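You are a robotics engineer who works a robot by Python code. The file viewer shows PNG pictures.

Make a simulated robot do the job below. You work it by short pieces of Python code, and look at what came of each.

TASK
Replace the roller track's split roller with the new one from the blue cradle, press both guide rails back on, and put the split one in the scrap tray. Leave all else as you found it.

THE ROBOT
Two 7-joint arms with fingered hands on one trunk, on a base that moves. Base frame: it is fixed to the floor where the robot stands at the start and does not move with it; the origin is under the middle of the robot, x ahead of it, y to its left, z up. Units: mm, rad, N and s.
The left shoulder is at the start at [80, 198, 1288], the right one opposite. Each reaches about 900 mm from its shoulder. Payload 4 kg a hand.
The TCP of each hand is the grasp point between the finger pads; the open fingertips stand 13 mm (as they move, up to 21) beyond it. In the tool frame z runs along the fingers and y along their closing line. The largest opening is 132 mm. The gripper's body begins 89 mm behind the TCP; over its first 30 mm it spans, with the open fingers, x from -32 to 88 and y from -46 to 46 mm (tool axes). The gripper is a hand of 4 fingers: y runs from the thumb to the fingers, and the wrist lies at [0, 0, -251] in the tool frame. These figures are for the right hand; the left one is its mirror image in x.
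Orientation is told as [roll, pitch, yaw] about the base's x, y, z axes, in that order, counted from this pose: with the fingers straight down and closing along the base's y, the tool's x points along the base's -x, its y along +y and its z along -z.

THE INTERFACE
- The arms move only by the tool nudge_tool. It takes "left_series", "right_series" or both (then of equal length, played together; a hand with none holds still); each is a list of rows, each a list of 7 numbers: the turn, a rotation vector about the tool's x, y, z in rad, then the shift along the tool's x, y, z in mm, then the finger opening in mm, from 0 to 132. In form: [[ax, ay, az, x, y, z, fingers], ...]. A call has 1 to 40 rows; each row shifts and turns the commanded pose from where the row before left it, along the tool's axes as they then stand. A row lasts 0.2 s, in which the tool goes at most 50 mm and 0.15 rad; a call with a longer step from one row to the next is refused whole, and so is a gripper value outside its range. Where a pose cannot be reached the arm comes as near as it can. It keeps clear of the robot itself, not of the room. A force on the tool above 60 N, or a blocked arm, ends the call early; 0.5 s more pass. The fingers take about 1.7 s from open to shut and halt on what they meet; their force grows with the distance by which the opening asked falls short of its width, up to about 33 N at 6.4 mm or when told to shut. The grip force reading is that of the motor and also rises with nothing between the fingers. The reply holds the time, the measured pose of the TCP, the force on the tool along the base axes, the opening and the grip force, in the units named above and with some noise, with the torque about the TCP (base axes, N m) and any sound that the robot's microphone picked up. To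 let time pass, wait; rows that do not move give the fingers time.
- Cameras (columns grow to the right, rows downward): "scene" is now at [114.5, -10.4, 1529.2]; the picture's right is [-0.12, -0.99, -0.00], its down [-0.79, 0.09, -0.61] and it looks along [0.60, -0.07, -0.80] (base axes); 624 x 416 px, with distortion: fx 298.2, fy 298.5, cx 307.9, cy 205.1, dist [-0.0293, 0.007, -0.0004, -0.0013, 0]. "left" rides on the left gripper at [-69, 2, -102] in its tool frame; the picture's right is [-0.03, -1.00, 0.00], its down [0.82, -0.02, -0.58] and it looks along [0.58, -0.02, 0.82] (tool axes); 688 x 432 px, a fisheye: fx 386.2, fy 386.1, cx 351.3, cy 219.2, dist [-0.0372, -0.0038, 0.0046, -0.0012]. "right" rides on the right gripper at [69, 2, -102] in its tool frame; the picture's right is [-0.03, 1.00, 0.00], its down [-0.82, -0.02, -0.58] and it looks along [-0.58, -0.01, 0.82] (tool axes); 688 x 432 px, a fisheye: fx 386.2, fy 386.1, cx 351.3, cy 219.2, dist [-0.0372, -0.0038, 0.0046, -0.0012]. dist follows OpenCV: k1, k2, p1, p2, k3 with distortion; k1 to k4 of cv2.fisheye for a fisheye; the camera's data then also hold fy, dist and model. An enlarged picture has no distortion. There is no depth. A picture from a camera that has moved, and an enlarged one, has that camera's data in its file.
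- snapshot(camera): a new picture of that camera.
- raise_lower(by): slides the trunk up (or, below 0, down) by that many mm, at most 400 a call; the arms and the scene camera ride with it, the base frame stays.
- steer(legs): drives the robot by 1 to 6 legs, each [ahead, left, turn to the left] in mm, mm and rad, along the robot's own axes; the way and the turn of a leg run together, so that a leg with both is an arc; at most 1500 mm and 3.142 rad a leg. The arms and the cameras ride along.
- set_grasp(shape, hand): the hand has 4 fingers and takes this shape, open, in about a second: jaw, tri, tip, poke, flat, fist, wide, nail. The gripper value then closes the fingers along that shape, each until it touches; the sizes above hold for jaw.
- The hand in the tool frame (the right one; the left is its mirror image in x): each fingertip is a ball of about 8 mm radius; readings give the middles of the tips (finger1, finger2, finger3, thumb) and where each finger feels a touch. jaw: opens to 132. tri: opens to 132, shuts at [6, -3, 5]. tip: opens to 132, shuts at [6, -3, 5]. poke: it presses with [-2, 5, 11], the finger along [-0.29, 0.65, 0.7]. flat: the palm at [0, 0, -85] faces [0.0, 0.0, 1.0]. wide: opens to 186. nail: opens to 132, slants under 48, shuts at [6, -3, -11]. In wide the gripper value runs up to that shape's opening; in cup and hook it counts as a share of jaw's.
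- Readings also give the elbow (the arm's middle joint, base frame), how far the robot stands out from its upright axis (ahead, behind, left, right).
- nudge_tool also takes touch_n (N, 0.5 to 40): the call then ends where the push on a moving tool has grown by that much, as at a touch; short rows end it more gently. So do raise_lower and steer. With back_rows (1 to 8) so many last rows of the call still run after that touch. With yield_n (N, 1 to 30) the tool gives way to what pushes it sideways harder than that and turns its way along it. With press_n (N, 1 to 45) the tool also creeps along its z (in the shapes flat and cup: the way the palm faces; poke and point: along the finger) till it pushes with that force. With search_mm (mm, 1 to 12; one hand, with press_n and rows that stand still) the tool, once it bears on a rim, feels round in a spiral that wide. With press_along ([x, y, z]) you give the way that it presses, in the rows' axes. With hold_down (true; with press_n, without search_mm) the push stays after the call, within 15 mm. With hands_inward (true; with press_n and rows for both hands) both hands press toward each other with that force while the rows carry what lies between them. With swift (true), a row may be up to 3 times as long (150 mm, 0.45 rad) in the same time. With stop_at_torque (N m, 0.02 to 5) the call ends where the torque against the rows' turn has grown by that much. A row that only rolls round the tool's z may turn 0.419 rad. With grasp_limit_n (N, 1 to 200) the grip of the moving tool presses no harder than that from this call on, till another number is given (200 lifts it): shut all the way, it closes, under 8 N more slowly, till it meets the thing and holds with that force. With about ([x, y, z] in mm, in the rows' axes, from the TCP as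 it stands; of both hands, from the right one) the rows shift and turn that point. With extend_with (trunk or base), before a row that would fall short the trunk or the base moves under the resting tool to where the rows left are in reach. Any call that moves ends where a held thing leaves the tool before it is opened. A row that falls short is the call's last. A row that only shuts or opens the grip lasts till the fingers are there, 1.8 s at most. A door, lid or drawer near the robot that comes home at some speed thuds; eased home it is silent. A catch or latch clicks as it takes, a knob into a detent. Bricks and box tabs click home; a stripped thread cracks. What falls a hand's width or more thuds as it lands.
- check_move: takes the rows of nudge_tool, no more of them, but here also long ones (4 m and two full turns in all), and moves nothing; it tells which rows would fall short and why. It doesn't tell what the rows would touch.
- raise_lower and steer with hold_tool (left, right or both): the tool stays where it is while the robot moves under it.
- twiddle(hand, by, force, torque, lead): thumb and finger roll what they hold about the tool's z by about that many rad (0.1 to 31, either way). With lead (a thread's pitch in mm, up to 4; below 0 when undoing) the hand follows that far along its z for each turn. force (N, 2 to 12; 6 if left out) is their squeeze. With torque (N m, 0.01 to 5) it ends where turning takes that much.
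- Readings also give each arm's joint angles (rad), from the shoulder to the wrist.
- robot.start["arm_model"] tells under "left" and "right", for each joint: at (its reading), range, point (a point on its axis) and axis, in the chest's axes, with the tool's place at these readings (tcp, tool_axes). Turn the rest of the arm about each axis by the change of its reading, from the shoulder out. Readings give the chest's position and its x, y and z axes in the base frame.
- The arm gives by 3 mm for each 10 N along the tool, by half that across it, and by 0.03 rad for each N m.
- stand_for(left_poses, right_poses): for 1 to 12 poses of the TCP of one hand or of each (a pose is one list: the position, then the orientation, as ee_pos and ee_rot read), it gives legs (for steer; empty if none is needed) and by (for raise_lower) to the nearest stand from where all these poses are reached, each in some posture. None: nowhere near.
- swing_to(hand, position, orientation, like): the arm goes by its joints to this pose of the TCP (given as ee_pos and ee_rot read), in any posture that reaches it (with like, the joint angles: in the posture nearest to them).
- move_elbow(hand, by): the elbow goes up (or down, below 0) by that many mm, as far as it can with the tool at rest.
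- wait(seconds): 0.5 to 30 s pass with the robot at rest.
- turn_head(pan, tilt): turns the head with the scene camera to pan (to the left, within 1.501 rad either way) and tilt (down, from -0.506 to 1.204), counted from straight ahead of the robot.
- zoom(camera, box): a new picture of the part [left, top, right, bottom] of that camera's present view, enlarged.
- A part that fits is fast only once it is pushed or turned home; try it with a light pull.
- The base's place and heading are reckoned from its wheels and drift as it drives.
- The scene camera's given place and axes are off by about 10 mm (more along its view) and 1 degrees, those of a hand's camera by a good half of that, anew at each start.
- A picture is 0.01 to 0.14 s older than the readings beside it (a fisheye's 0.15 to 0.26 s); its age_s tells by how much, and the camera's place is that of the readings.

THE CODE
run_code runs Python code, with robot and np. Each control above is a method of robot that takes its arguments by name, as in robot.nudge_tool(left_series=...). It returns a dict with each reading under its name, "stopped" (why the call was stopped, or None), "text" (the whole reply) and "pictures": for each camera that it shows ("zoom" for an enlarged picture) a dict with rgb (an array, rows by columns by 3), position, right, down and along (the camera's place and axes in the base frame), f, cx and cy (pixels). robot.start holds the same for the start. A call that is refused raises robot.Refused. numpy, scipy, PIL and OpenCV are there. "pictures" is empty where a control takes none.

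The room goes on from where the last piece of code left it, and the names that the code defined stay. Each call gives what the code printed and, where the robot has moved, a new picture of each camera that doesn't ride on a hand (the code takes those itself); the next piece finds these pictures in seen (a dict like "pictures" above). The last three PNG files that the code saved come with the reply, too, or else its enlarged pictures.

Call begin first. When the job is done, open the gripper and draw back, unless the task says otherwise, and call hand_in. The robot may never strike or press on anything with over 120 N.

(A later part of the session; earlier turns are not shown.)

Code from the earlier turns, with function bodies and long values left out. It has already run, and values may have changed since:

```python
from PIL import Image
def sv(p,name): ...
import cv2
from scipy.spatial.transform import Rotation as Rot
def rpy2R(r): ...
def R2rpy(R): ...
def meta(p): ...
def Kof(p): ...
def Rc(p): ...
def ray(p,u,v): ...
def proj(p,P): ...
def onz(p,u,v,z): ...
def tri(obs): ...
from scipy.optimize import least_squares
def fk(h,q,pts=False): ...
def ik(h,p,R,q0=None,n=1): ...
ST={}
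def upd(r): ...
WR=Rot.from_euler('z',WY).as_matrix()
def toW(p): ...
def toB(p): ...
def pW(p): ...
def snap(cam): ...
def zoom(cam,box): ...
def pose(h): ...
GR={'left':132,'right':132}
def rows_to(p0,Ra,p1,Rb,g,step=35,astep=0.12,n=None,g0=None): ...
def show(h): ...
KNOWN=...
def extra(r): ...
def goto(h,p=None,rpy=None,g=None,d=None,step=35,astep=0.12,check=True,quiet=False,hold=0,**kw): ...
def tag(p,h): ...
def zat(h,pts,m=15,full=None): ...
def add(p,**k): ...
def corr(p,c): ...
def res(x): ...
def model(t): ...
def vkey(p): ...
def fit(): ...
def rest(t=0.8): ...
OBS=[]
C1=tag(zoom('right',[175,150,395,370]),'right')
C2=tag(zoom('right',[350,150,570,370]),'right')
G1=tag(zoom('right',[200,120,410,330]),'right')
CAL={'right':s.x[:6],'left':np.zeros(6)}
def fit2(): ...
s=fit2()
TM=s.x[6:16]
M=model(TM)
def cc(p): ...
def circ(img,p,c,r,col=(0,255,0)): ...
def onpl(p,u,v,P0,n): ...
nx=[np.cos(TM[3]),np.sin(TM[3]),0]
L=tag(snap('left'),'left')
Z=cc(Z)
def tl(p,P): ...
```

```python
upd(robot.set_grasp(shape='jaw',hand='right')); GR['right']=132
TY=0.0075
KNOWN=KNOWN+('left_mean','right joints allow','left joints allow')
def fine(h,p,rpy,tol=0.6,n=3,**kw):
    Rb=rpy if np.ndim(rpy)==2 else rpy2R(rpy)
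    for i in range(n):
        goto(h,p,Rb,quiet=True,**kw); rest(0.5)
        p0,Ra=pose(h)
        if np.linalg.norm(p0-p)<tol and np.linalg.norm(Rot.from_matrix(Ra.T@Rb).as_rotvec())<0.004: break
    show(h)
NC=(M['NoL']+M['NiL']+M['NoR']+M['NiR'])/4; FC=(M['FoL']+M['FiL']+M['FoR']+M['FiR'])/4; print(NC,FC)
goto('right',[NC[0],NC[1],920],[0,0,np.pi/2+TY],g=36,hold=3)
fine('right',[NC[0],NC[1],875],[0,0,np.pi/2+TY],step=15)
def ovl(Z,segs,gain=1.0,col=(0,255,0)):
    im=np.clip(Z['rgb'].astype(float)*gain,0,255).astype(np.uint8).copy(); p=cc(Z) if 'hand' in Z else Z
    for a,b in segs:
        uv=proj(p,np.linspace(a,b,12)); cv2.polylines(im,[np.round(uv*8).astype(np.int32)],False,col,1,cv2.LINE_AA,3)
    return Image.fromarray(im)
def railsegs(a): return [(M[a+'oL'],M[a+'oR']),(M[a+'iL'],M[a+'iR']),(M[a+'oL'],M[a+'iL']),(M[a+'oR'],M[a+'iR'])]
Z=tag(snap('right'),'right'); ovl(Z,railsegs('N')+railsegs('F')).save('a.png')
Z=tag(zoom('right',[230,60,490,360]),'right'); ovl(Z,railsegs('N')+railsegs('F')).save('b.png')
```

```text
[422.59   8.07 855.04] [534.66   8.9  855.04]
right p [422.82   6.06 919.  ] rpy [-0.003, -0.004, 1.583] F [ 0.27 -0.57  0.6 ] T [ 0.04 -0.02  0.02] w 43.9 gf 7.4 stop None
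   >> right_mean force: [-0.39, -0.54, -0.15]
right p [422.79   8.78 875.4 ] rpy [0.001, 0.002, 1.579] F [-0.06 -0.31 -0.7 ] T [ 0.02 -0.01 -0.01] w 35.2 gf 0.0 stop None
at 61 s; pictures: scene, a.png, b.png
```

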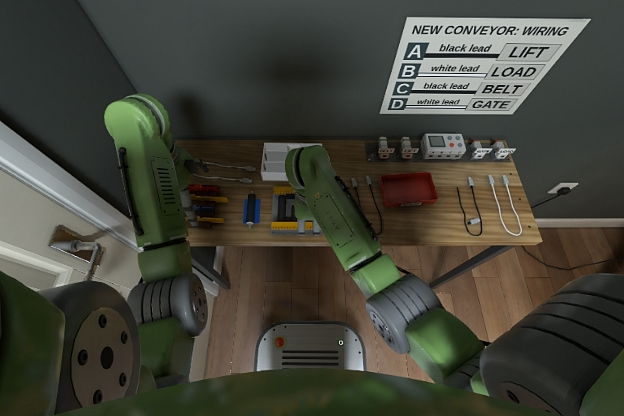

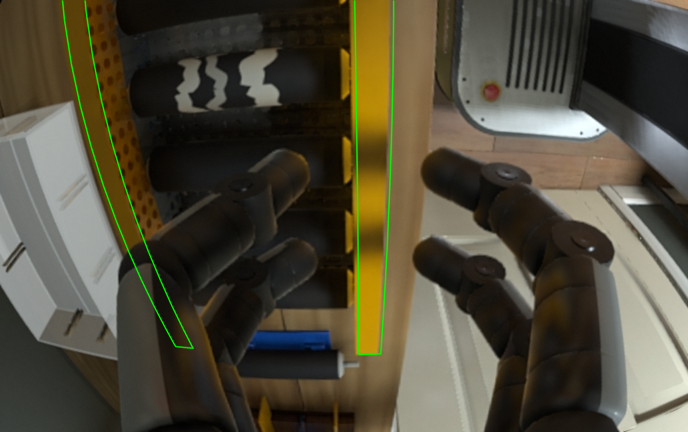

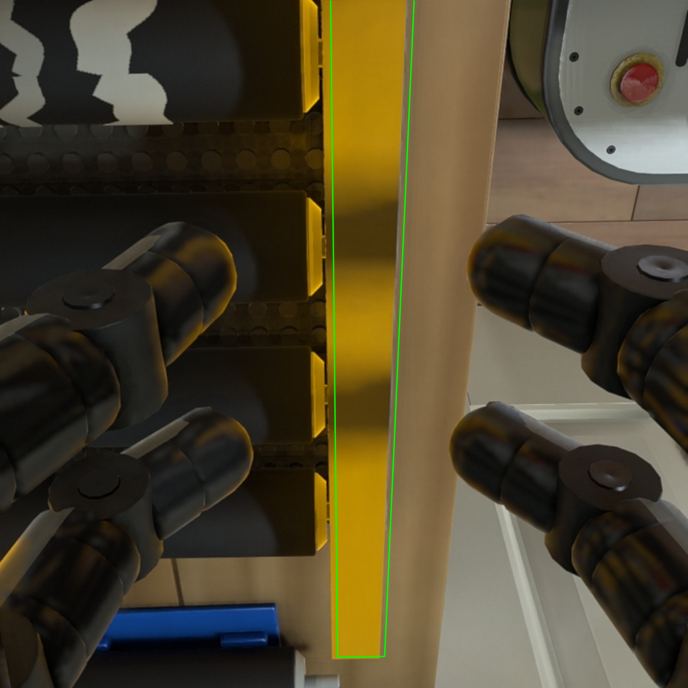

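```python
goto('right',[423.3,8.2,849],[0,0,np.pi/2+TY],step=6,touch_n=6); rest()
show('right')
r=upd(robot.nudge_tool(right_series=[[0,0,0,0,0,0,16]]*2+[[0,0,0,0,0,0,0]]*4,grasp_limit_n=200)); GR['right']=0; show('right'); extra(r)
r=rest(); show('right'); print(r['text'])
GN=pose('right')
ZN=tag(zoom('right',[230,60,490,400]),'right'); ovl(ZN,railsegs('N')+railsegs('F')).save('b.png')
```

```text
right p [423.74   8.39 846.8 ] rpy [-0.003, -0.006, 1.579] F [ 0.11 -0.89 -0.9 ] T [0.03 0.01 0.  ] w 35.2 gf 0.1 stop None
right p [423.84   8.4  846.8 ] rpy [-0.005, -0.007, 1.581] F [-0.32  0.16 -0.1 ] T [-0.03  0.02  0.02] w 35.2 gf 0.1 stop None
right p [422.45   8.23 846.2 ] rpy [0.001, -0.005, 1.581] F [-3.05  0.24  0.6 ] T [-0.03  0.08  0.  ] w 13.4 gf 33.0 stop None
   >> right_mean force: [-1.69, 0.33, -0.22]
   >> right_touch: [[17.2, 7.7, 3.8], [-18.3, 8.1, 3.7], [-17.8, -4.1, 2.5], [17.4, -5.3, 2.6]]
right p [422.45   8.23 846.2 ] rpy [0.001, -0.005, 1.581] F [-3.83  0.85 -0.9 ] T [ 0.02  0.05 -0.02] w 13.4 gf 33.4 stop None
time: 65.9
left_ee_pos: [662.1, 163.4, 985.2]
left_ee_rot: [-0.001, 0.007, 1.451]
left_wrist_force: [-0.6, 0.5, 0.6]
left_mean force: [0.07, -0.05, 0.18]
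left_ft_torque: [0.01, 0.03, 0.01]
left_grip_width: 132.0
left_grip_force: 0.0
left_shape: jaw
left_fingertips: [[-17.4, 73.9, 4.9], [17.5, 73.8, 4.8], [18.3, -74.0, 4.8], [-17.5, -74.1, 4.9]]
left_joint angles: [0.244, -0.398, 1.196, 1.232, 1.958, 2.747, -1.431]
left_elbow: [369.3, 131.6, 1134.2]
right_ee_pos: [610.4, -112.4, 846.2]
right_ee_rot: [0.001, -0.005, 1.461]
right_wrist_force: [-3.7, 1.3, -0.9]
right_mean force: [-3.18, 0.84, -0.14]
right_ft_torque: [0.03, 0.05, -0.02]
right_grip_width: 13.4
right_grip_force: 33.4
right_shape: jaw
right_fingertips: [[17.4, 12.1, 3.7], [-18.4, 12.5, 4.3], [-17.8, -9.1, 3.3], [17.7, -8.8, 3.2]]
right_touch: [[17.4, 7.6, 4.0], [-18.5, 7.9, 4.3], [-18.8, -4.7, 3.3], [17.9, -5.4, 2.7]]
right_joint angles: [-0.532, -0.195, 0.78, 1.112, 2.436, 2.087, -0.187]
right_elbow: [329.3, -237.4, 1097.7]
trunk travel left (down, up): [-787.0, 53.0]
robot x, y, heading: [191.4, -70.5, -0.122]
stands out: [524.0, 275.0, 382.0, 291.0]
chest position: [191.8, -67.7, 1380.0]
chest axes: [[0.9928, -0.1201, -0.0015], [0.1201, 0.9928, -0.0008], [0.0015, 0.0006, 1.0]]
head pan, tilt: [-0.002, 1.098]
at 66 s; pictures: scene, b.png
```

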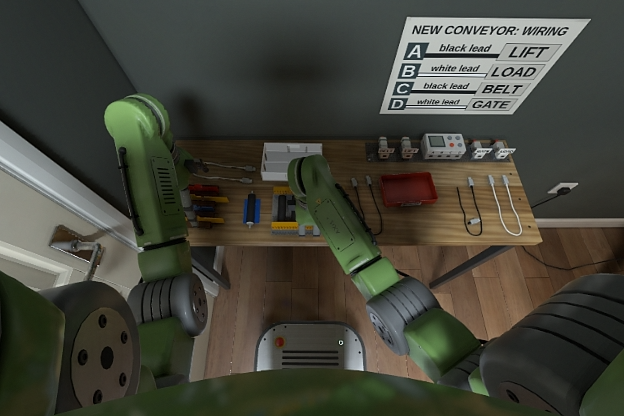

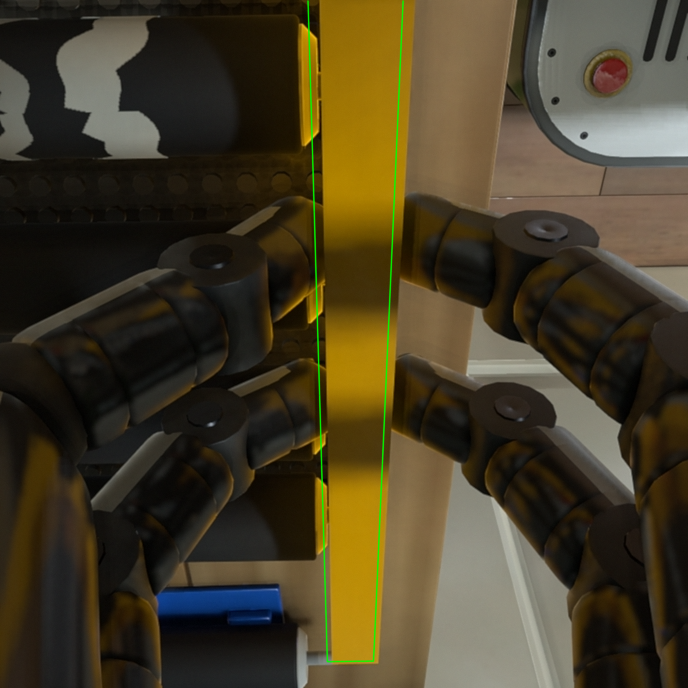

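```python
def rel(h,d=(0,0,0),rv=(0,0,0),n=1,g=None,hold=0,quiet=False,**kw):
    p0,Ra=pose(h)
    if g is not None: GR[h]=g
    rows=rows_to(p0,Ra,p0+np.array(d,float),Rot.from_rotvec(rv).as_matrix()@Ra,GR[h],n=n)+[[0,0,0,0,0,0,float(GR[h])]]*hold
    r=upd(robot.nudge_tool(**{h+'_series':rows},**kw))
    if not quiet: show(h); extra(r)
    return r
def mf(h='right',t=0.8):
    r=rest(t); return WR.T@np.array(r[h+'_mean force'])
rel('right',[-1,0,0]); print(mf()); show('right'); print(ST['right_fingertips'])
GN=pose('right'); ZN=tag(zoom('right',[230,60,490,400]),'right'); GNtips=np.array(ST['right_fingertips'])
for i in range(6):
    r=rel('right',[0,0,2],n=2,hold=2)
    if r['stopped'] or 'sound' in r['text'] or pose('right')[0][2]>GN[0][2]+6: break
rest(); print(ST['right_fingertips'])
Z=tag(zoom('right',[230,60,490,400]),'right'); ovl(Z,railsegs('N')).save('b.png')
Z=zoom('scene',[255,180,365,250]); sv(Z,'a.png')
```

```text
right p [422.25   8.21 846.3 ] rpy [-0.002, -0.006, 1.58] F [-0.71  2.53 -0.7 ] T [ 0.05  0.05 -0.05] w 13.4 gf 33.3 stop None
   >> right_touch: [[17.9, 7.9, 3.7], [-18.3, 7.4, 4.0], [-18.9, -4.5, 2.9], [18.5, -4.9, 3.5]]
[-1.98  1.93  0.14]
right p [422.35   8.22 846.3 ] rpy [-0.0, -0.007, 1.581] F [-1.59  2.33  0.7 ] T [-0.03  0.06  0.  ] w 13.4 gf 33.0 stop None
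[[17.4, 12.1, 3.7], [-18.4, 12.5, 4.3], [-17.8, -9.1, 3.3], [17.7, -8.8, 3.2]]
right p [423.07   8.11 849.7 ] rpy [-0.001, -0.006, 1.58] F [-2.53  0.1  -2.  ] T [ 0.04  0.06 -0.05] w 13.4 gf 33.1 stop None
   >> right_mean force: [-2.38, 1.06, -0.94]
   >> right_touch: [[17.9, 8.0, 3.4], [-17.9, 8.6, 3.4], [-17.9, -5.1, 3.8], [17.5, -4.7, 2.9]]
   >> heard: pop
right p [424.09   7.22 852.7 ] rpy [-0.004, -0.008, 1.577] F [-1.7  0.7 -1.5] T [ 0.06  0.02 -0.12] w 13.4 gf 32.8 stop None
   >> right_mean force: [-0.88, 1.07, -0.43]
   >> right_touch: [[18.4, 8.1, 4.1], [-17.9, 7.7, 4.0], [-17.5, -4.8, 2.7], [17.2, -4.7, 3.3]]
[[17.4, 12.1, 3.7], [-18.4, 12.5, 4.3], [-17.1, -9.8, 2.6], [17.7, -8.8, 3.2]]
at 70 s; pictures: scene, b.png, a.png
```

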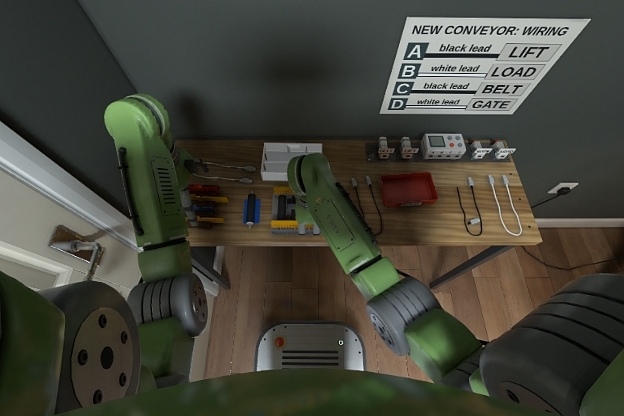

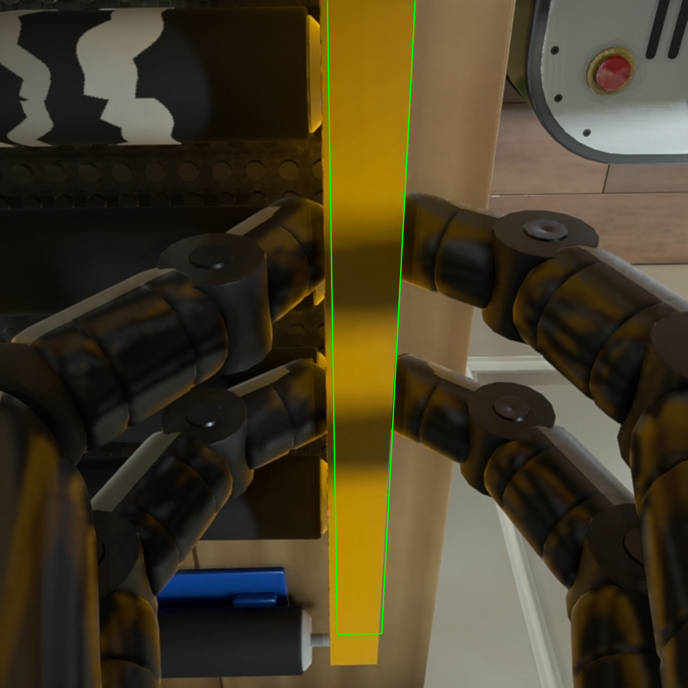

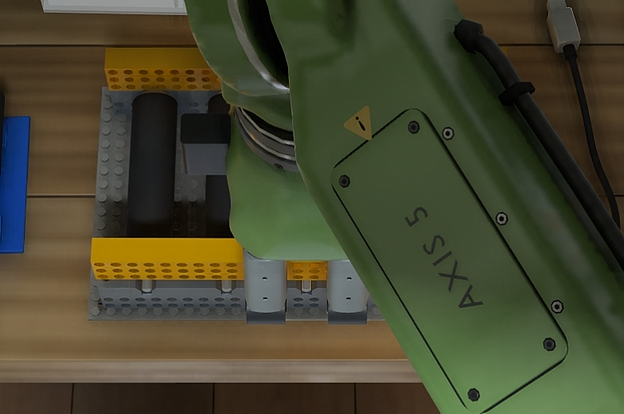

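```python
rel('right',[0,0,20],n=4)
goto('right',[430,8,930],[0,0,np.pi/2+TY],step=20)
rest(); S=snap('scene')
goto('right',[430,-260,930],[0,0,np.pi/2+TY],step=25); rest()
Z=tag(snap('right'),'right'); sv(Z,'a.png')
Z2=zoom('scene',[260,170,360,245]); sv(Z2,'b.png')
Image.fromarray(S['rgb'][150:260,340:500]).resize((960,660),Image.BICUBIC).save('c.png')
```

```text
right p [423.25   6.62 873.4 ] rpy [-0.005, -0.007, 1.577] F [0.06 0.31 0.2 ] T [-0.    0.01  0.  ] w 13.5 gf 32.7 stop None
   >> right_touch: [[18.1, 8.3, 4.4], [-18.4, 7.4, 3.8], [-18.3, -5.5, 2.2], [18.0, -5.2, 3.3]]
right p [429.98   8.43 928.7 ] rpy [0.002, 0.001, 1.58] F [-0.06  0.5  -0.9 ] T [ 0.05 -0.01  0.06] w 13.4 gf 33.1 stop None
   >> right_touch: [[18.0, 6.7, 4.0], [-18.1, 6.0, 3.7], [-18.5, -5.2, 3.2], [18.0, -4.6, 2.8]]
right p [ 429.43 -260.16  928.8 ] rpy [0.002, -0.002, 1.581] F [-0.79  0.71  0.  ] T [ 0.07  0.01 -0.03] w 13.4 gf 32.7 stop None
   >> right_touch: [[18.5, 6.7, 4.4], [-18.3, 7.1, 4.2], [-18.0, -5.2, 2.8], [17.9, -5.0, 3.1]]
at 76 s; pictures: scene, a.png, b.png, c.png
```

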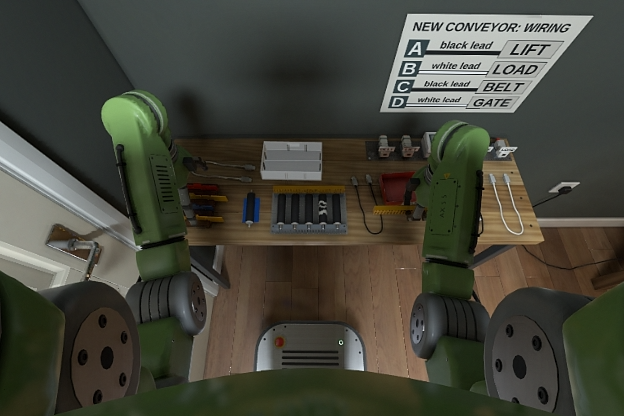

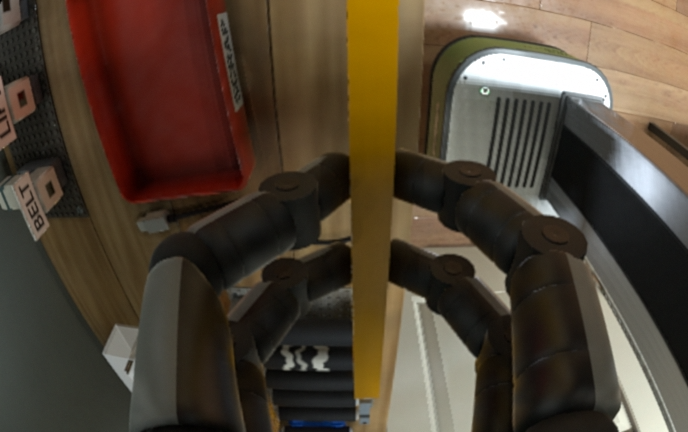

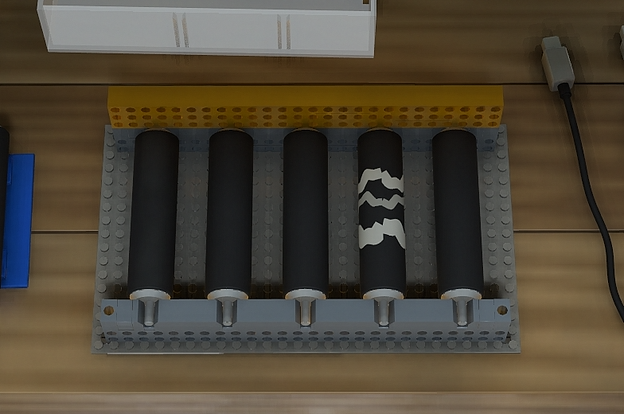

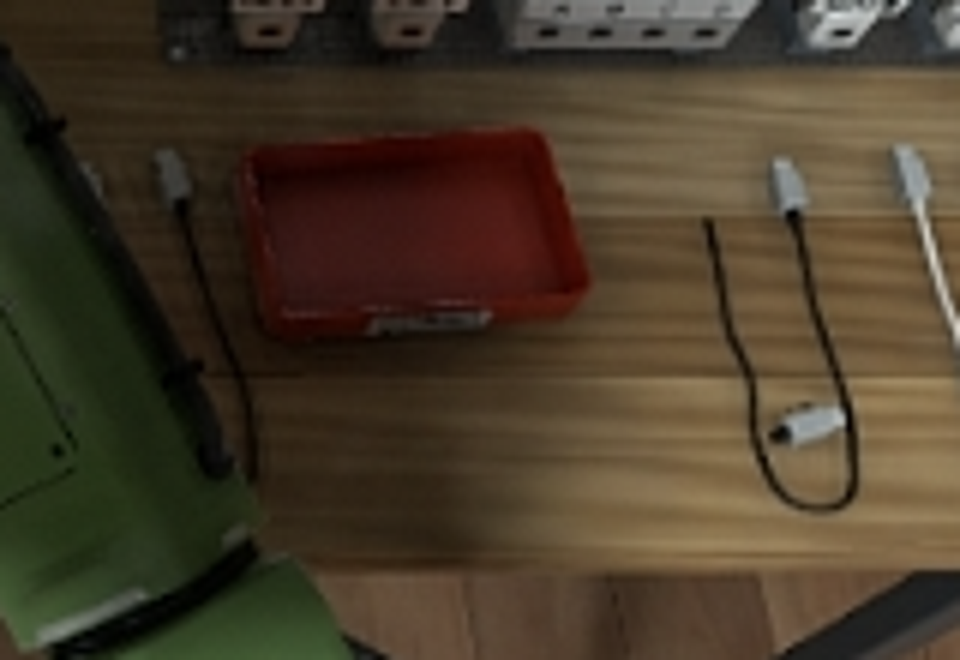

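```python
goto('right',[450,-60,985],[0,0,np.pi/2],step=25)
goto('right',[450,70,1000],[0.6,0,0],step=25,astep=0.1); rest()
L=tag(snap('left'),'left'); sv(L,'a.png')
p,R=pose('right')
Z=zat('left',[p+R@[-110,0,20],p+R@[110,0,20],p+R@[0,0,-10]],full=L); sv(Z,'b.png')
Z2=zoom('scene',[265,205,315,240]); sv(Z2,'c.png')
```

```text
right p [450.67 -59.58 990.1 ] rpy [-0.005, 0.002, 1.572] F [ 0.21 -0.08 -0.9 ] T [-0.01 -0.   -0.01] w 13.4 gf 32.9 stop None
   >> right_touch: [[17.9, 7.3, 4.6], [-17.5, 6.6, 4.1], [-17.9, -4.9, 3.4], [17.6, -4.5, 2.9]]
right p [452.23  70.34 997.5 ] rpy [0.607, 0.004, -0.002] F [-0.82  0.1  -1.2 ] T [-0.02 -0.01  0.01] w 13.4 gf 32.7 stop None
   >> right_touch: [[17.9, 7.4, 4.8], [-17.6, 7.3, 4.2], [-18.1, -4.8, 3.5], [18.6, -5.3, 3.1]]
at 83 s; pictures: scene, a.png, b.png, c.png
```

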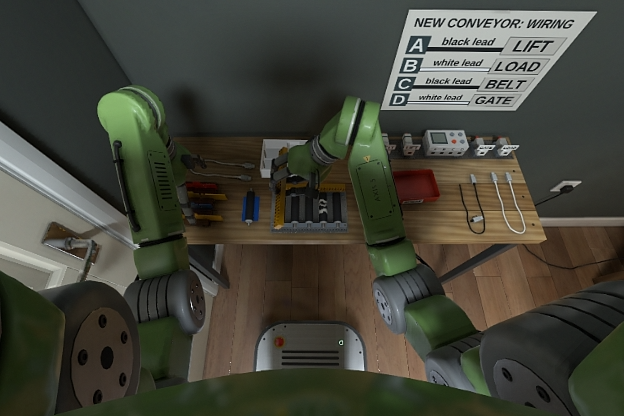

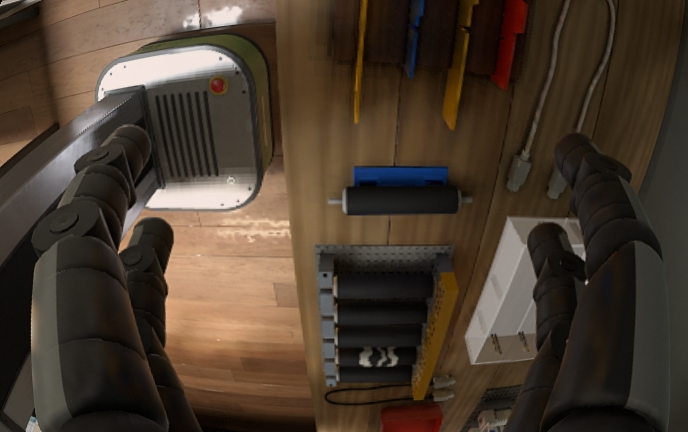

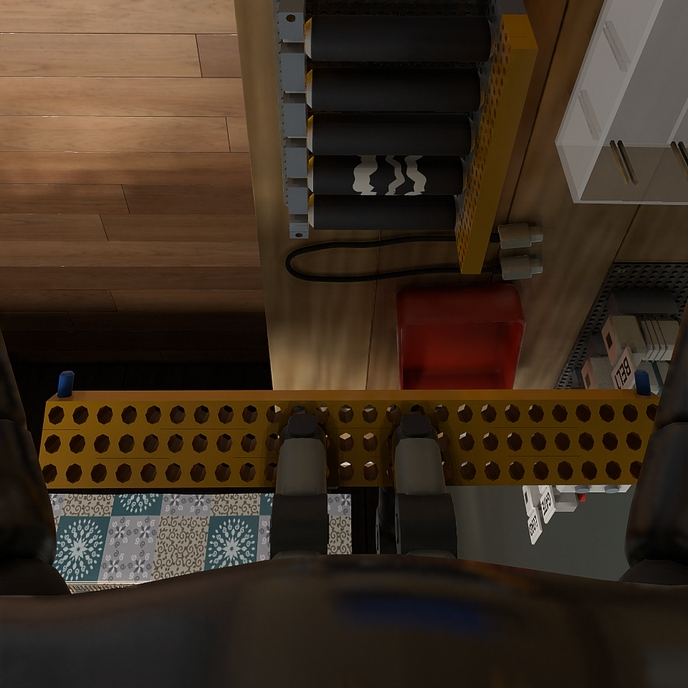

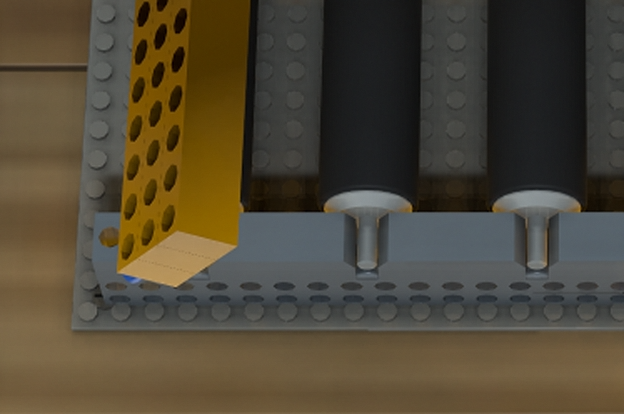

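```python
ZP=Z
goto('right',[470,-100,985],[0,0,np.pi/2],step=25,astep=0.1)
goto('right',[470,-330,950],[0,0,np.pi/2],step=25); rest()
T1=tag(snap('right'),'right'); sv(T1,'a.png')
goto('right',[545,-330,950],[0,0,np.pi/2],step=25); rest()
T2=tag(snap('right'),'right'); sv(T2,'b.png')
```

```text
right p [468.82 -99.79 986.7 ] rpy [-0.001, 0.006, 1.567] F [-0.33 -0.64 -1.  ] T [ 0.   -0.02  0.  ] w 13.4 gf 33.3 stop None
   >> right_touch: [[18.0, 7.4, 4.3], [-18.5, 6.7, 4.6], [-17.8, -4.8, 3.2], [18.4, -4.7, 3.4]]
right p [ 470.86 -328.9   949.6 ] rpy [0.003, -0.002, 1.566] F [ 0.66 -0.42  0.8 ] T [-0.03 -0.02 -0.02] w 13.3 gf 33.0 stop None
   >> right_touch: [[17.3, 6.9, 3.6], [-17.6, 7.1, 3.7], [-17.7, -4.9, 2.8], [18.0, -5.1, 2.3]]
right p [ 546.46 -331.06  950.5 ] rpy [-0.004, -0.002, 1.573] F [-0.03 -0.61 -0.1 ] T [-0.01 -0.01 -0.02] w 13.3 gf 33.4 stop None
   >> right_touch: [[18.6, 7.0, 4.3], [-18.2, 6.6, 4.5], [-18.6, -5.0, 2.8], [18.9, -4.5, 2.5]]
at 93 s; pictures: scene, a.png, b.png
```

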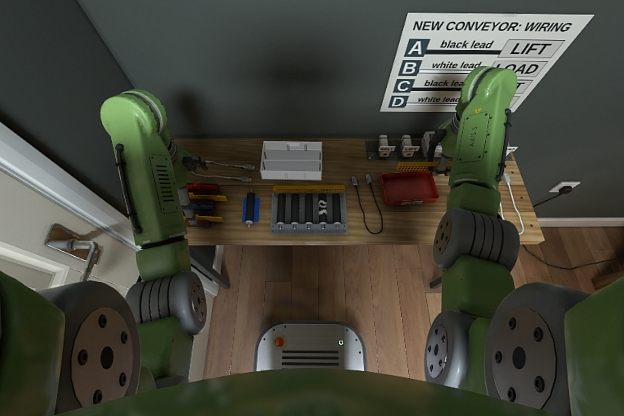

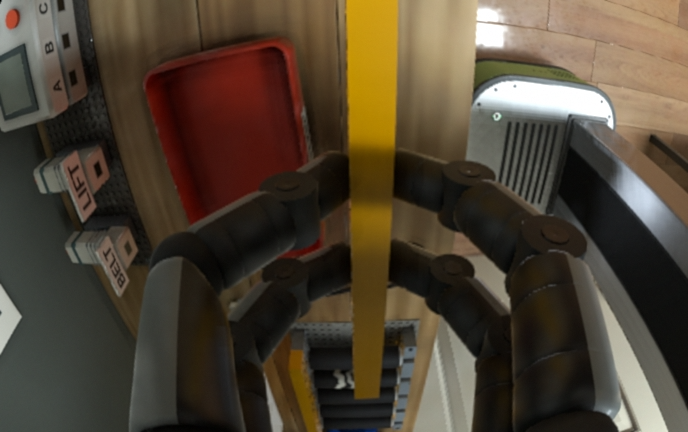

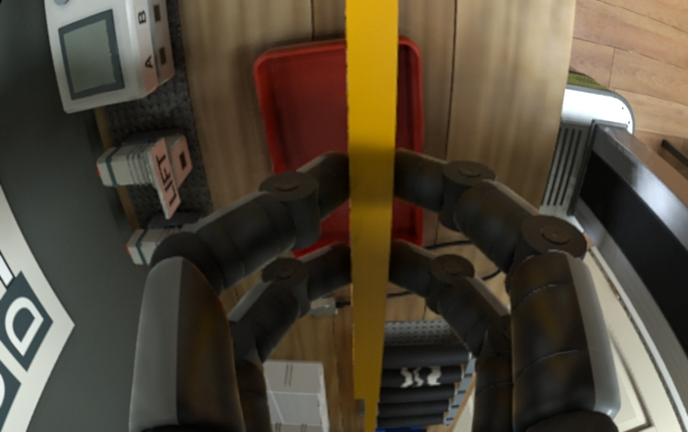

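```python
print(tri([(cc(T1),146,76),(cc(T2),255,58)]),tri([(cc(T1),290,41),(cc(T2),418,40)]))
for p,uv in ((T1,(146,76)),(T1,(290,41)),(T1,(322,248)),(T2,(423,243)),(T2,(296,254)),(T2,(255,58)),(T2,(418,40))):
    print(uv,onz(cc(p),*uv,828))
Z=zoom('scene',[360,150,460,220]); sv(Z,'a.png')
Z=tag(zoom('right',[240,20,440,280]),'right'); sv(Z,'b.png')
```

```text
(array([ 609.14, -367.59,  829.26]), [0.8, 0.8]) (array([ 512.5 , -375.52,  821.97]), [0.3, 0.3])
(146, 76) [ 609.96 -366.59  828.  ]
(290, 41) [ 511.56 -376.08  828.  ]
(322, 248) [ 502.31 -222.95  828.  ]
(423, 243) [ 500.22 -227.75  828.  ]
(296, 254) [ 597.17 -218.51  828.  ]
(255, 58) [ 609.43 -368.14  828.  ]
(418, 40) [ 513.53 -376.63  828.  ]
at 93 s; pictures: a.png, b.png
```

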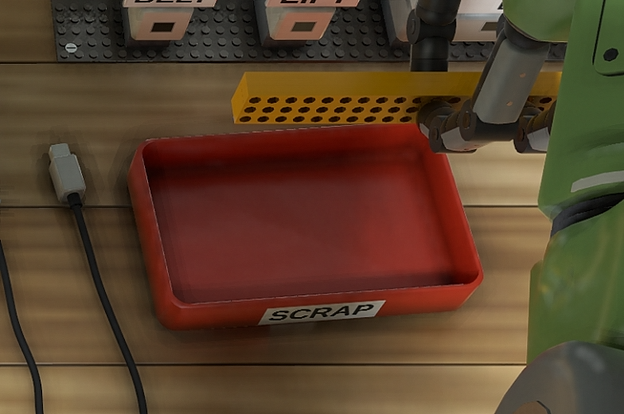

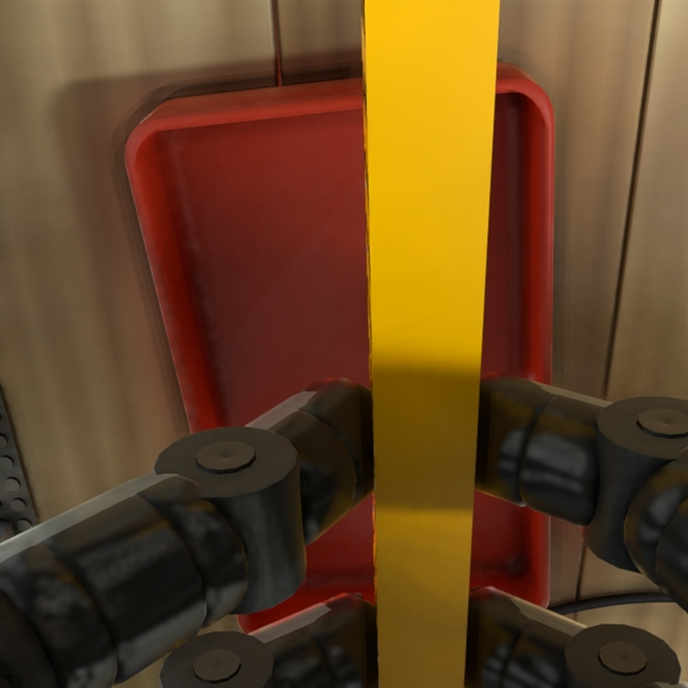

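```python
PY=0.07
PN=np.array([532.,-299,0])
goto('right',[PN[0],PN[1],890],[0,0,np.pi/2+PY],step=20)
fine('right',[PN[0],PN[1],862],[0,0,np.pi/2+PY],step=10,tol=1.0,n=2)
print(mf())
Z=zoom('scene',[360,150,460,220]); sv(Z,'a.png')
r=rel('right',[0,0,-24],n=24,touch_n=2); print(mf()); show('right')
Z=zoom('scene',[360,150,460,220]); sv(Z,'b.png')
Z=tag(snap('right'),'right'); sv(Z,'c.png')
```

```text
right p [ 532.65 -298.38  889.  ] rpy [0.003, 0.001, 1.639] F [-0.67 -0.28 -0.4 ] T [-0.03  0.02  0.04] w 13.3 gf 32.9 stop None
   >> right_touch: [[17.9, 6.9, 3.1], [-18.3, 7.4, 4.1], [-17.6, -5.3, 2.7], [18.8, -5.1, 2.1]]
   >> right_touch: [[17.8, 7.3, 3.9], [-18.0, 6.5, 4.5], [-17.6, -4.8, 2.9], [17.3, -4.9, 3.1]]
   >> right_touch: [[18.5, 6.9, 4.4], [-17.9, 6.9, 4.7], [-17.4, -4.6, 2.9], [17.7, -5.9, 2.9]]
right p [ 530.58 -297.93  861.6 ] rpy [-0.001, -0.001, 1.638] F [-0.39 -0.15 -0.2 ] T [-0.01 -0.03  0.01] w 13.3 gf 33.4 stop None
[ 0.21  0.15 -0.08]
right p [ 530.21 -297.37  845.5 ] rpy [-0.001, -0.001, 1.638] F [-0.6  -0.88 -0.5 ] T [ 0.01 -0.02  0.02] w 13.3 gf 33.0 stop stopped in row 18 (right hand): the force on the tool changed by as much as was asked; the commanded pose now lies on the row's line, as far along as the tool got
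   >> right_touch: [[18.3, 7.0, 4.2], [-18.0, 7.4, 3.7], [-17.5, -4.8, 3.7], [18.5, -5.6, 2.8]]
   >> stopped in row 18 (right hand): the force on the tool changed by as much as was asked; the commanded pose now lies on the row's line, as far along as the tool got
[-0.03 -0.07 -0.27]
right p [ 530.22 -297.46  845.5 ] rpy [-0.001, -0.001, 1.638] F [ 0.57  0.27 -0.7 ] T [ 0.   -0.03 -0.05] w 13.3 gf 33.0 stop None
at 104 s; pictures: scene, a.png, b.png, c.png
```

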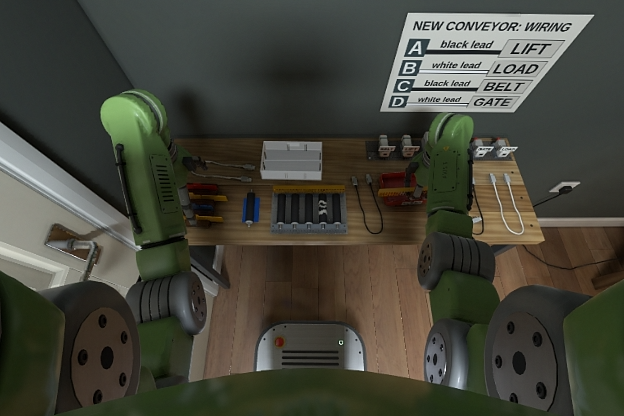

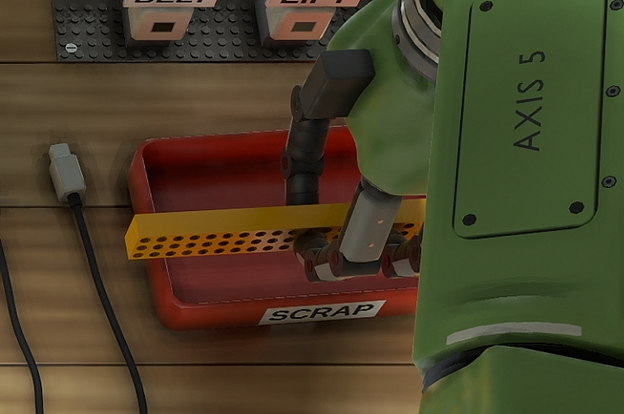

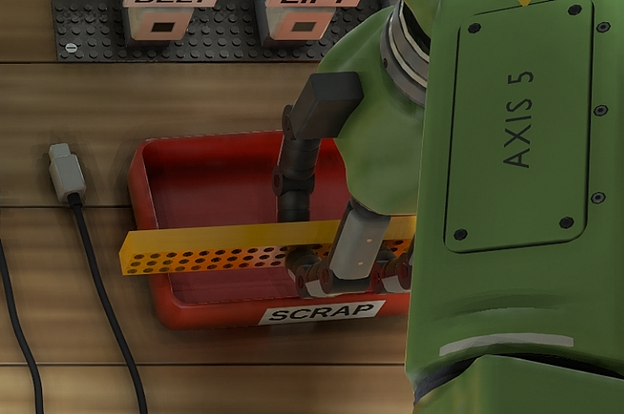

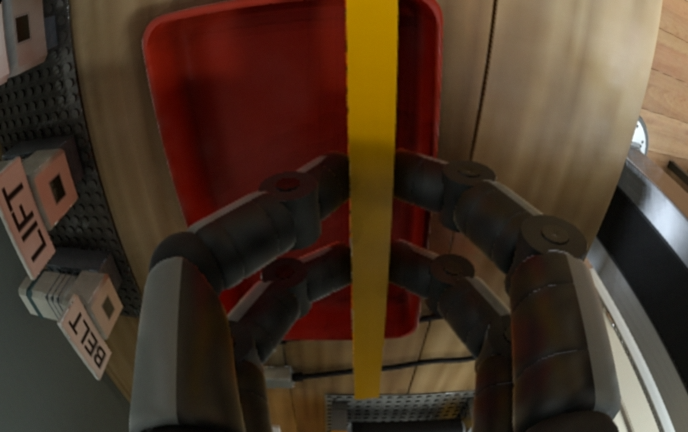

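```python
KNOWN=KNOWN+('right_touch','left_touch')
for i in range(6):
    rel('right',[0,0,-0.8],quiet=True); f=mf(); print(pose('right')[0],f,WR.T@np.array(ST['right_ft_torque']))
    if f[2]>1.0: break
Z=tag(zoom('right',[230,60,490,400]),'right'); sv(Z,'c.png')
```

```text
[ 528.73 -298.45  846.2 ] [ 0.76 -0.06  1.57] [ 0.02  0.03 -0.01]
at 105 s; pictures: scene, c.png
```

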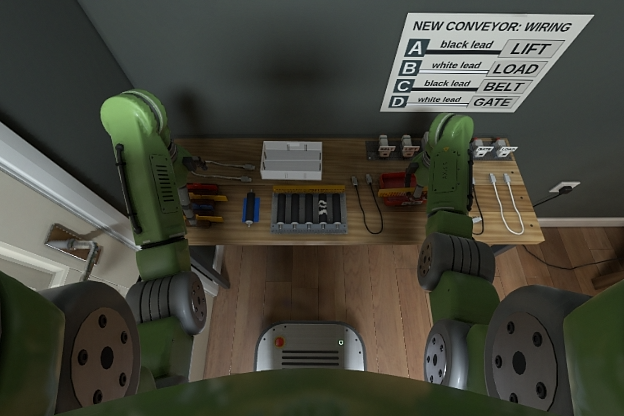

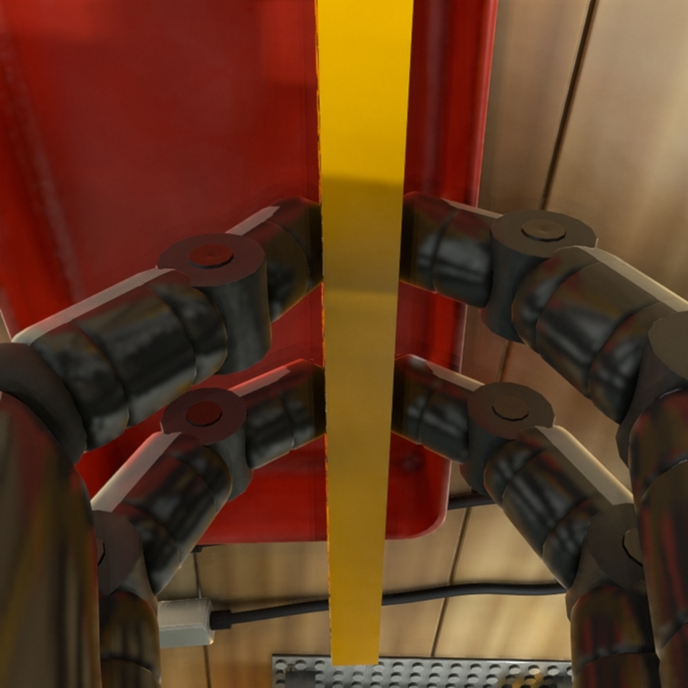

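```python
PKN=pose('right')
def grip(h,vals,**kw):
    GR[h]=vals[-1]
    r=upd(robot.nudge_tool(**{h+'_series':[[0,0,0,0,0,0,float(v)] for v in vals]},**kw)); show(h); extra(r); return r
grip('right',[8,8,12,12,16,16,20,20,26,26]); rest()
ZPN=tag(zoom('right',[230,60,490,400]),'right'); sv(ZPN,'a.png')
rel('right',[0,0,40],n=8); 
goto('right',[FC[0],-200,930],[0,0,np.pi/2+TY],g=36,step=25)
goto('right',[FC[0],FC[1],920],[0,0,np.pi/2+TY],step=30)
fine('right',[FC[0],FC[1],875],[0,0,np.pi/2+TY],step=15)
Z=tag(zoom('right',[230,60,490,400]),'right'); ovl(Z,railsegs('F')).save('b.png')
Z=zoom('scene',[360,150,460,220]); sv(Z,'c.png')
```

```text
right p [ 528.98 -298.02  846.3 ] rpy [-0.001, -0.001, 1.638] F [ 0.38 -0.66  0.5 ] T [-0.02 -0.03 -0.02] w 25.7 gf 0.1 stop None
   >> right_mean force: [0.28, -0.09, 1.36]
right p [ 529.06 -297.    885.8 ] rpy [-0.002, -0.001, 1.638] F [-0.56 -0.37  1.3 ] T [-0.01 -0.   -0.01] w 26.1 gf 0.0 stop None
right p [ 536.45 -200.42  929.  ] rpy [0.002, 0.003, 1.579] F [-0.26  0.47  0.1 ] T [ 0.02 -0.04 -0.02] w 36.6 gf 0.0 stop None
right p [533.7    7.04 920.1 ] rpy [0.002, 0.002, 1.579] F [-0.25  0.37  0.7 ] T [-0.03 -0.   -0.02] w 36.6 gf 0.1 stop None
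right p [535.65   8.38 876.4 ] rpy [0.002, 0.003, 1.579] F [-0.27  0.57  0.2 ] T [0.02 0.   0.05] w 36.6 gf 0.0 stop None
at 117 s; pictures: scene, a.png, b.png, c.png
```

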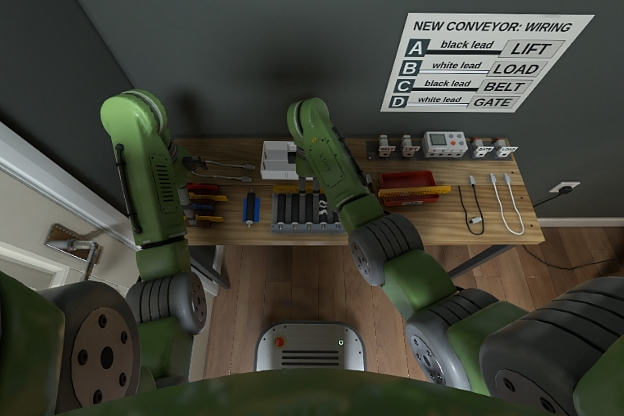

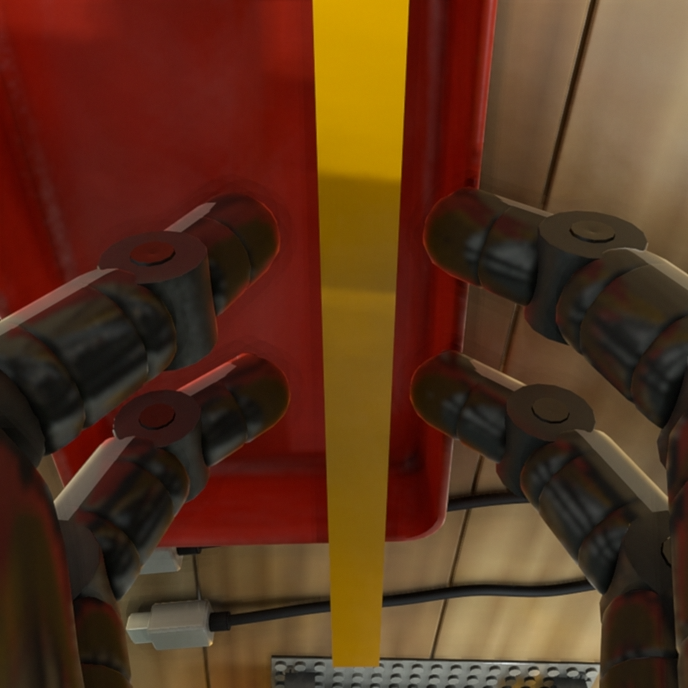

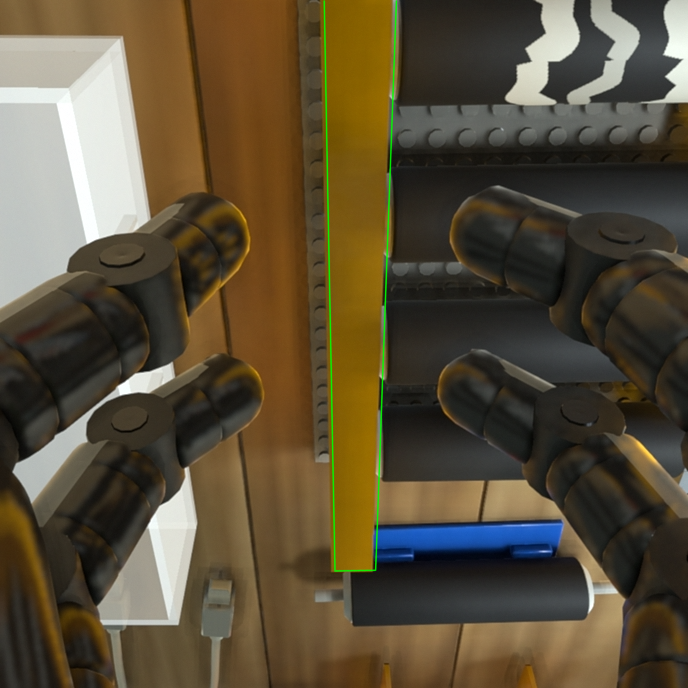

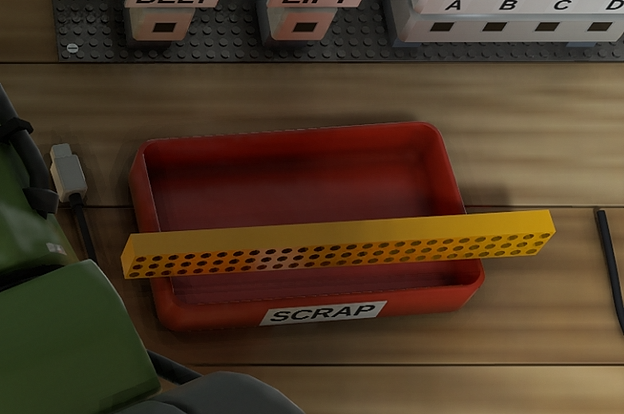

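```python
Zc=cc(Z) if 'hand' in Z else None
Z=tag(zoom('right',[230,60,490,400]),'right'); Zc=cc(Z)
b0=onz(Zc,123,37,800); print('box bottom',b0)
o,d=ray(Zc,67,90)
for z in (840,850,860): print(z,onz(Zc,67,90,z))
print(onz(Zc,196,525,800),onz(Zc,177,624,850))
```

```text
box bottom [591.54 -28.64 800.  ]
840 [593.8  -27.21 840.  ]
850 [590.11 -30.08 850.  ]
860 [586.42 -32.95 860.  ]
[595.75 160.   800.  ] [593.42 148.67 850.  ]
at 117 s; pictures: 214_zoom.png
```

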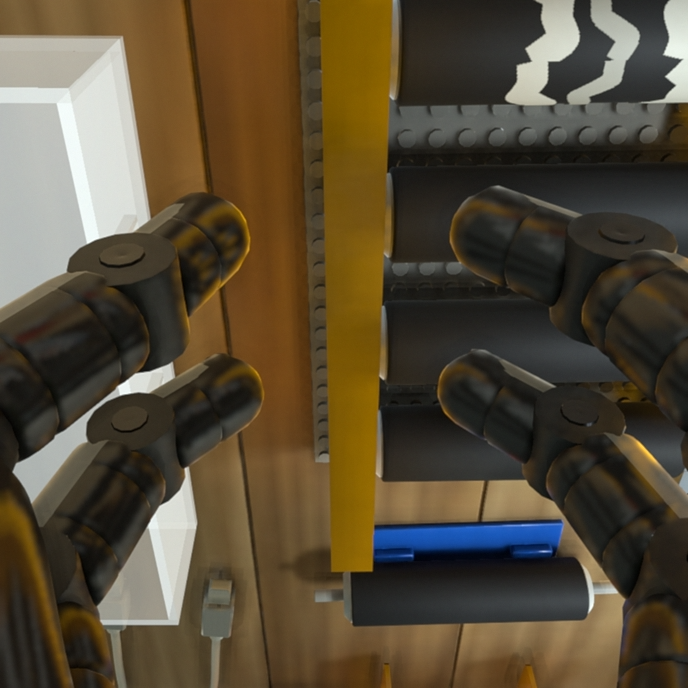

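```python
grip('right',[28,28])
goto('right',[536.3,8.9,847.5],[0,0,np.pi/2+TY],step=6,touch_n=6); rest()
def yellow(im):
    a=im.astype(float); return (a[...,0]>70)&(a[...,2]<0.28*a[...,0])&(a[...,1]>0.55*a[...,0])
def railmeas(Z,ztop,rows=(20,100,180,300,450,560),u0=355,pr=True):
    m=yellow(Z['rgb']); p=cc(Z); out=[]
    for v in rows:
        if not m[v,u0]: continue
        a=u0; b=u0
        while a>0 and m[v,a-1]: a-=1
        while b<687 and m[v,b+1]: b+=1
        P=onz(p,a-.5,v,ztop); Q=onz(p,b+.5,v,ztop); c=(P+Q)/2
        out.append(c)
        if pr: print(v,'W',c,'tool',tl(Z,c),'w %.1f'%np.linalg.norm(P-Q))
    v=rows[-1]
    while v<687 and m[v+1,u0]: v+=1
    e=onz(p,u0,v+.5,ztop)
    if pr: print('end',v,e,tl(Z,e))
    return np.array(out),e
Z=tag(zoom('right',[230,60,490,400]),'right'); ovl(Z,railsegs('F')).save('b.png'); railmeas(Z,855); show('right')
print('near rail at pull-off'); railmeas(ZN,855); print(GN[0],R2rpy(GN[1]))
```

```text
right p [535.67   8.19 875.9 ] rpy [0.002, 0.003, 1.579] F [-0.54  0.34  0.3 ] T [0.02 0.01 0.02] w 26.6 gf 0.0 stop None
   >> right_mean force: [0.27, 0.05, 0.06]
right p [536.06   9.14 847.  ] rpy [-0.005, -0.007, 1.579] F [-0.65 -0.48  0.1 ] T [-0.02  0.04  0.03] w 27.8 gf 0.0 stop None
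20 W [536.37 -47.59 855.  ] tool [56.75 -0.1  -8.4 ] w 12.3
100 W [536.14 -36.99 855.  ] tool [46.15  0.05 -8.32] w 12.4
180 W [536.09 -24.85 855.  ] tool [34.01 -0.   -8.24] w 12.4
300 W [535.93  -2.94 855.  ] tool [12.09 -0.02 -8.08] w 12.4
450 W [535.83  33.35 855.  ] tool [-24.19  -0.21  -7.83] w 12.3
560 W [535.63  69.54 855.  ] tool [-60.38  -0.31  -7.58] w 12.0
end 659 [536.26 113.29 855.  ] [-104.12   -1.3    -7.26]
right p [535.85   9.21 847.  ] rpy [-0.005, -0.007, 1.579] F [ 0.22 -0.17 -0.7 ] T [-0.01  0.01 -0.05] w 27.8 gf 0.0 stop None
near rail at pull-off
20 W [421.5  -47.98 855.  ] tool [56.13  1.42 -9.09] w 12.4
100 W [422.93 -37.47 855.  ] tool [45.63 -0.11 -9.02] w 15.5
180 W [421.92 -25.4  855.  ] tool [33.55  0.77 -8.94] w 13.4
560 W [420.8   68.24 855.  ] tool [-60.09   0.94  -8.28] w 12.2
end 663 [420.31 113.62 855.  ] [-105.47    0.97   -7.96]
[422.35   8.22 846.3 ] [-0.   -0.01  1.58]
at 121 s; pictures: scene, b.png
```

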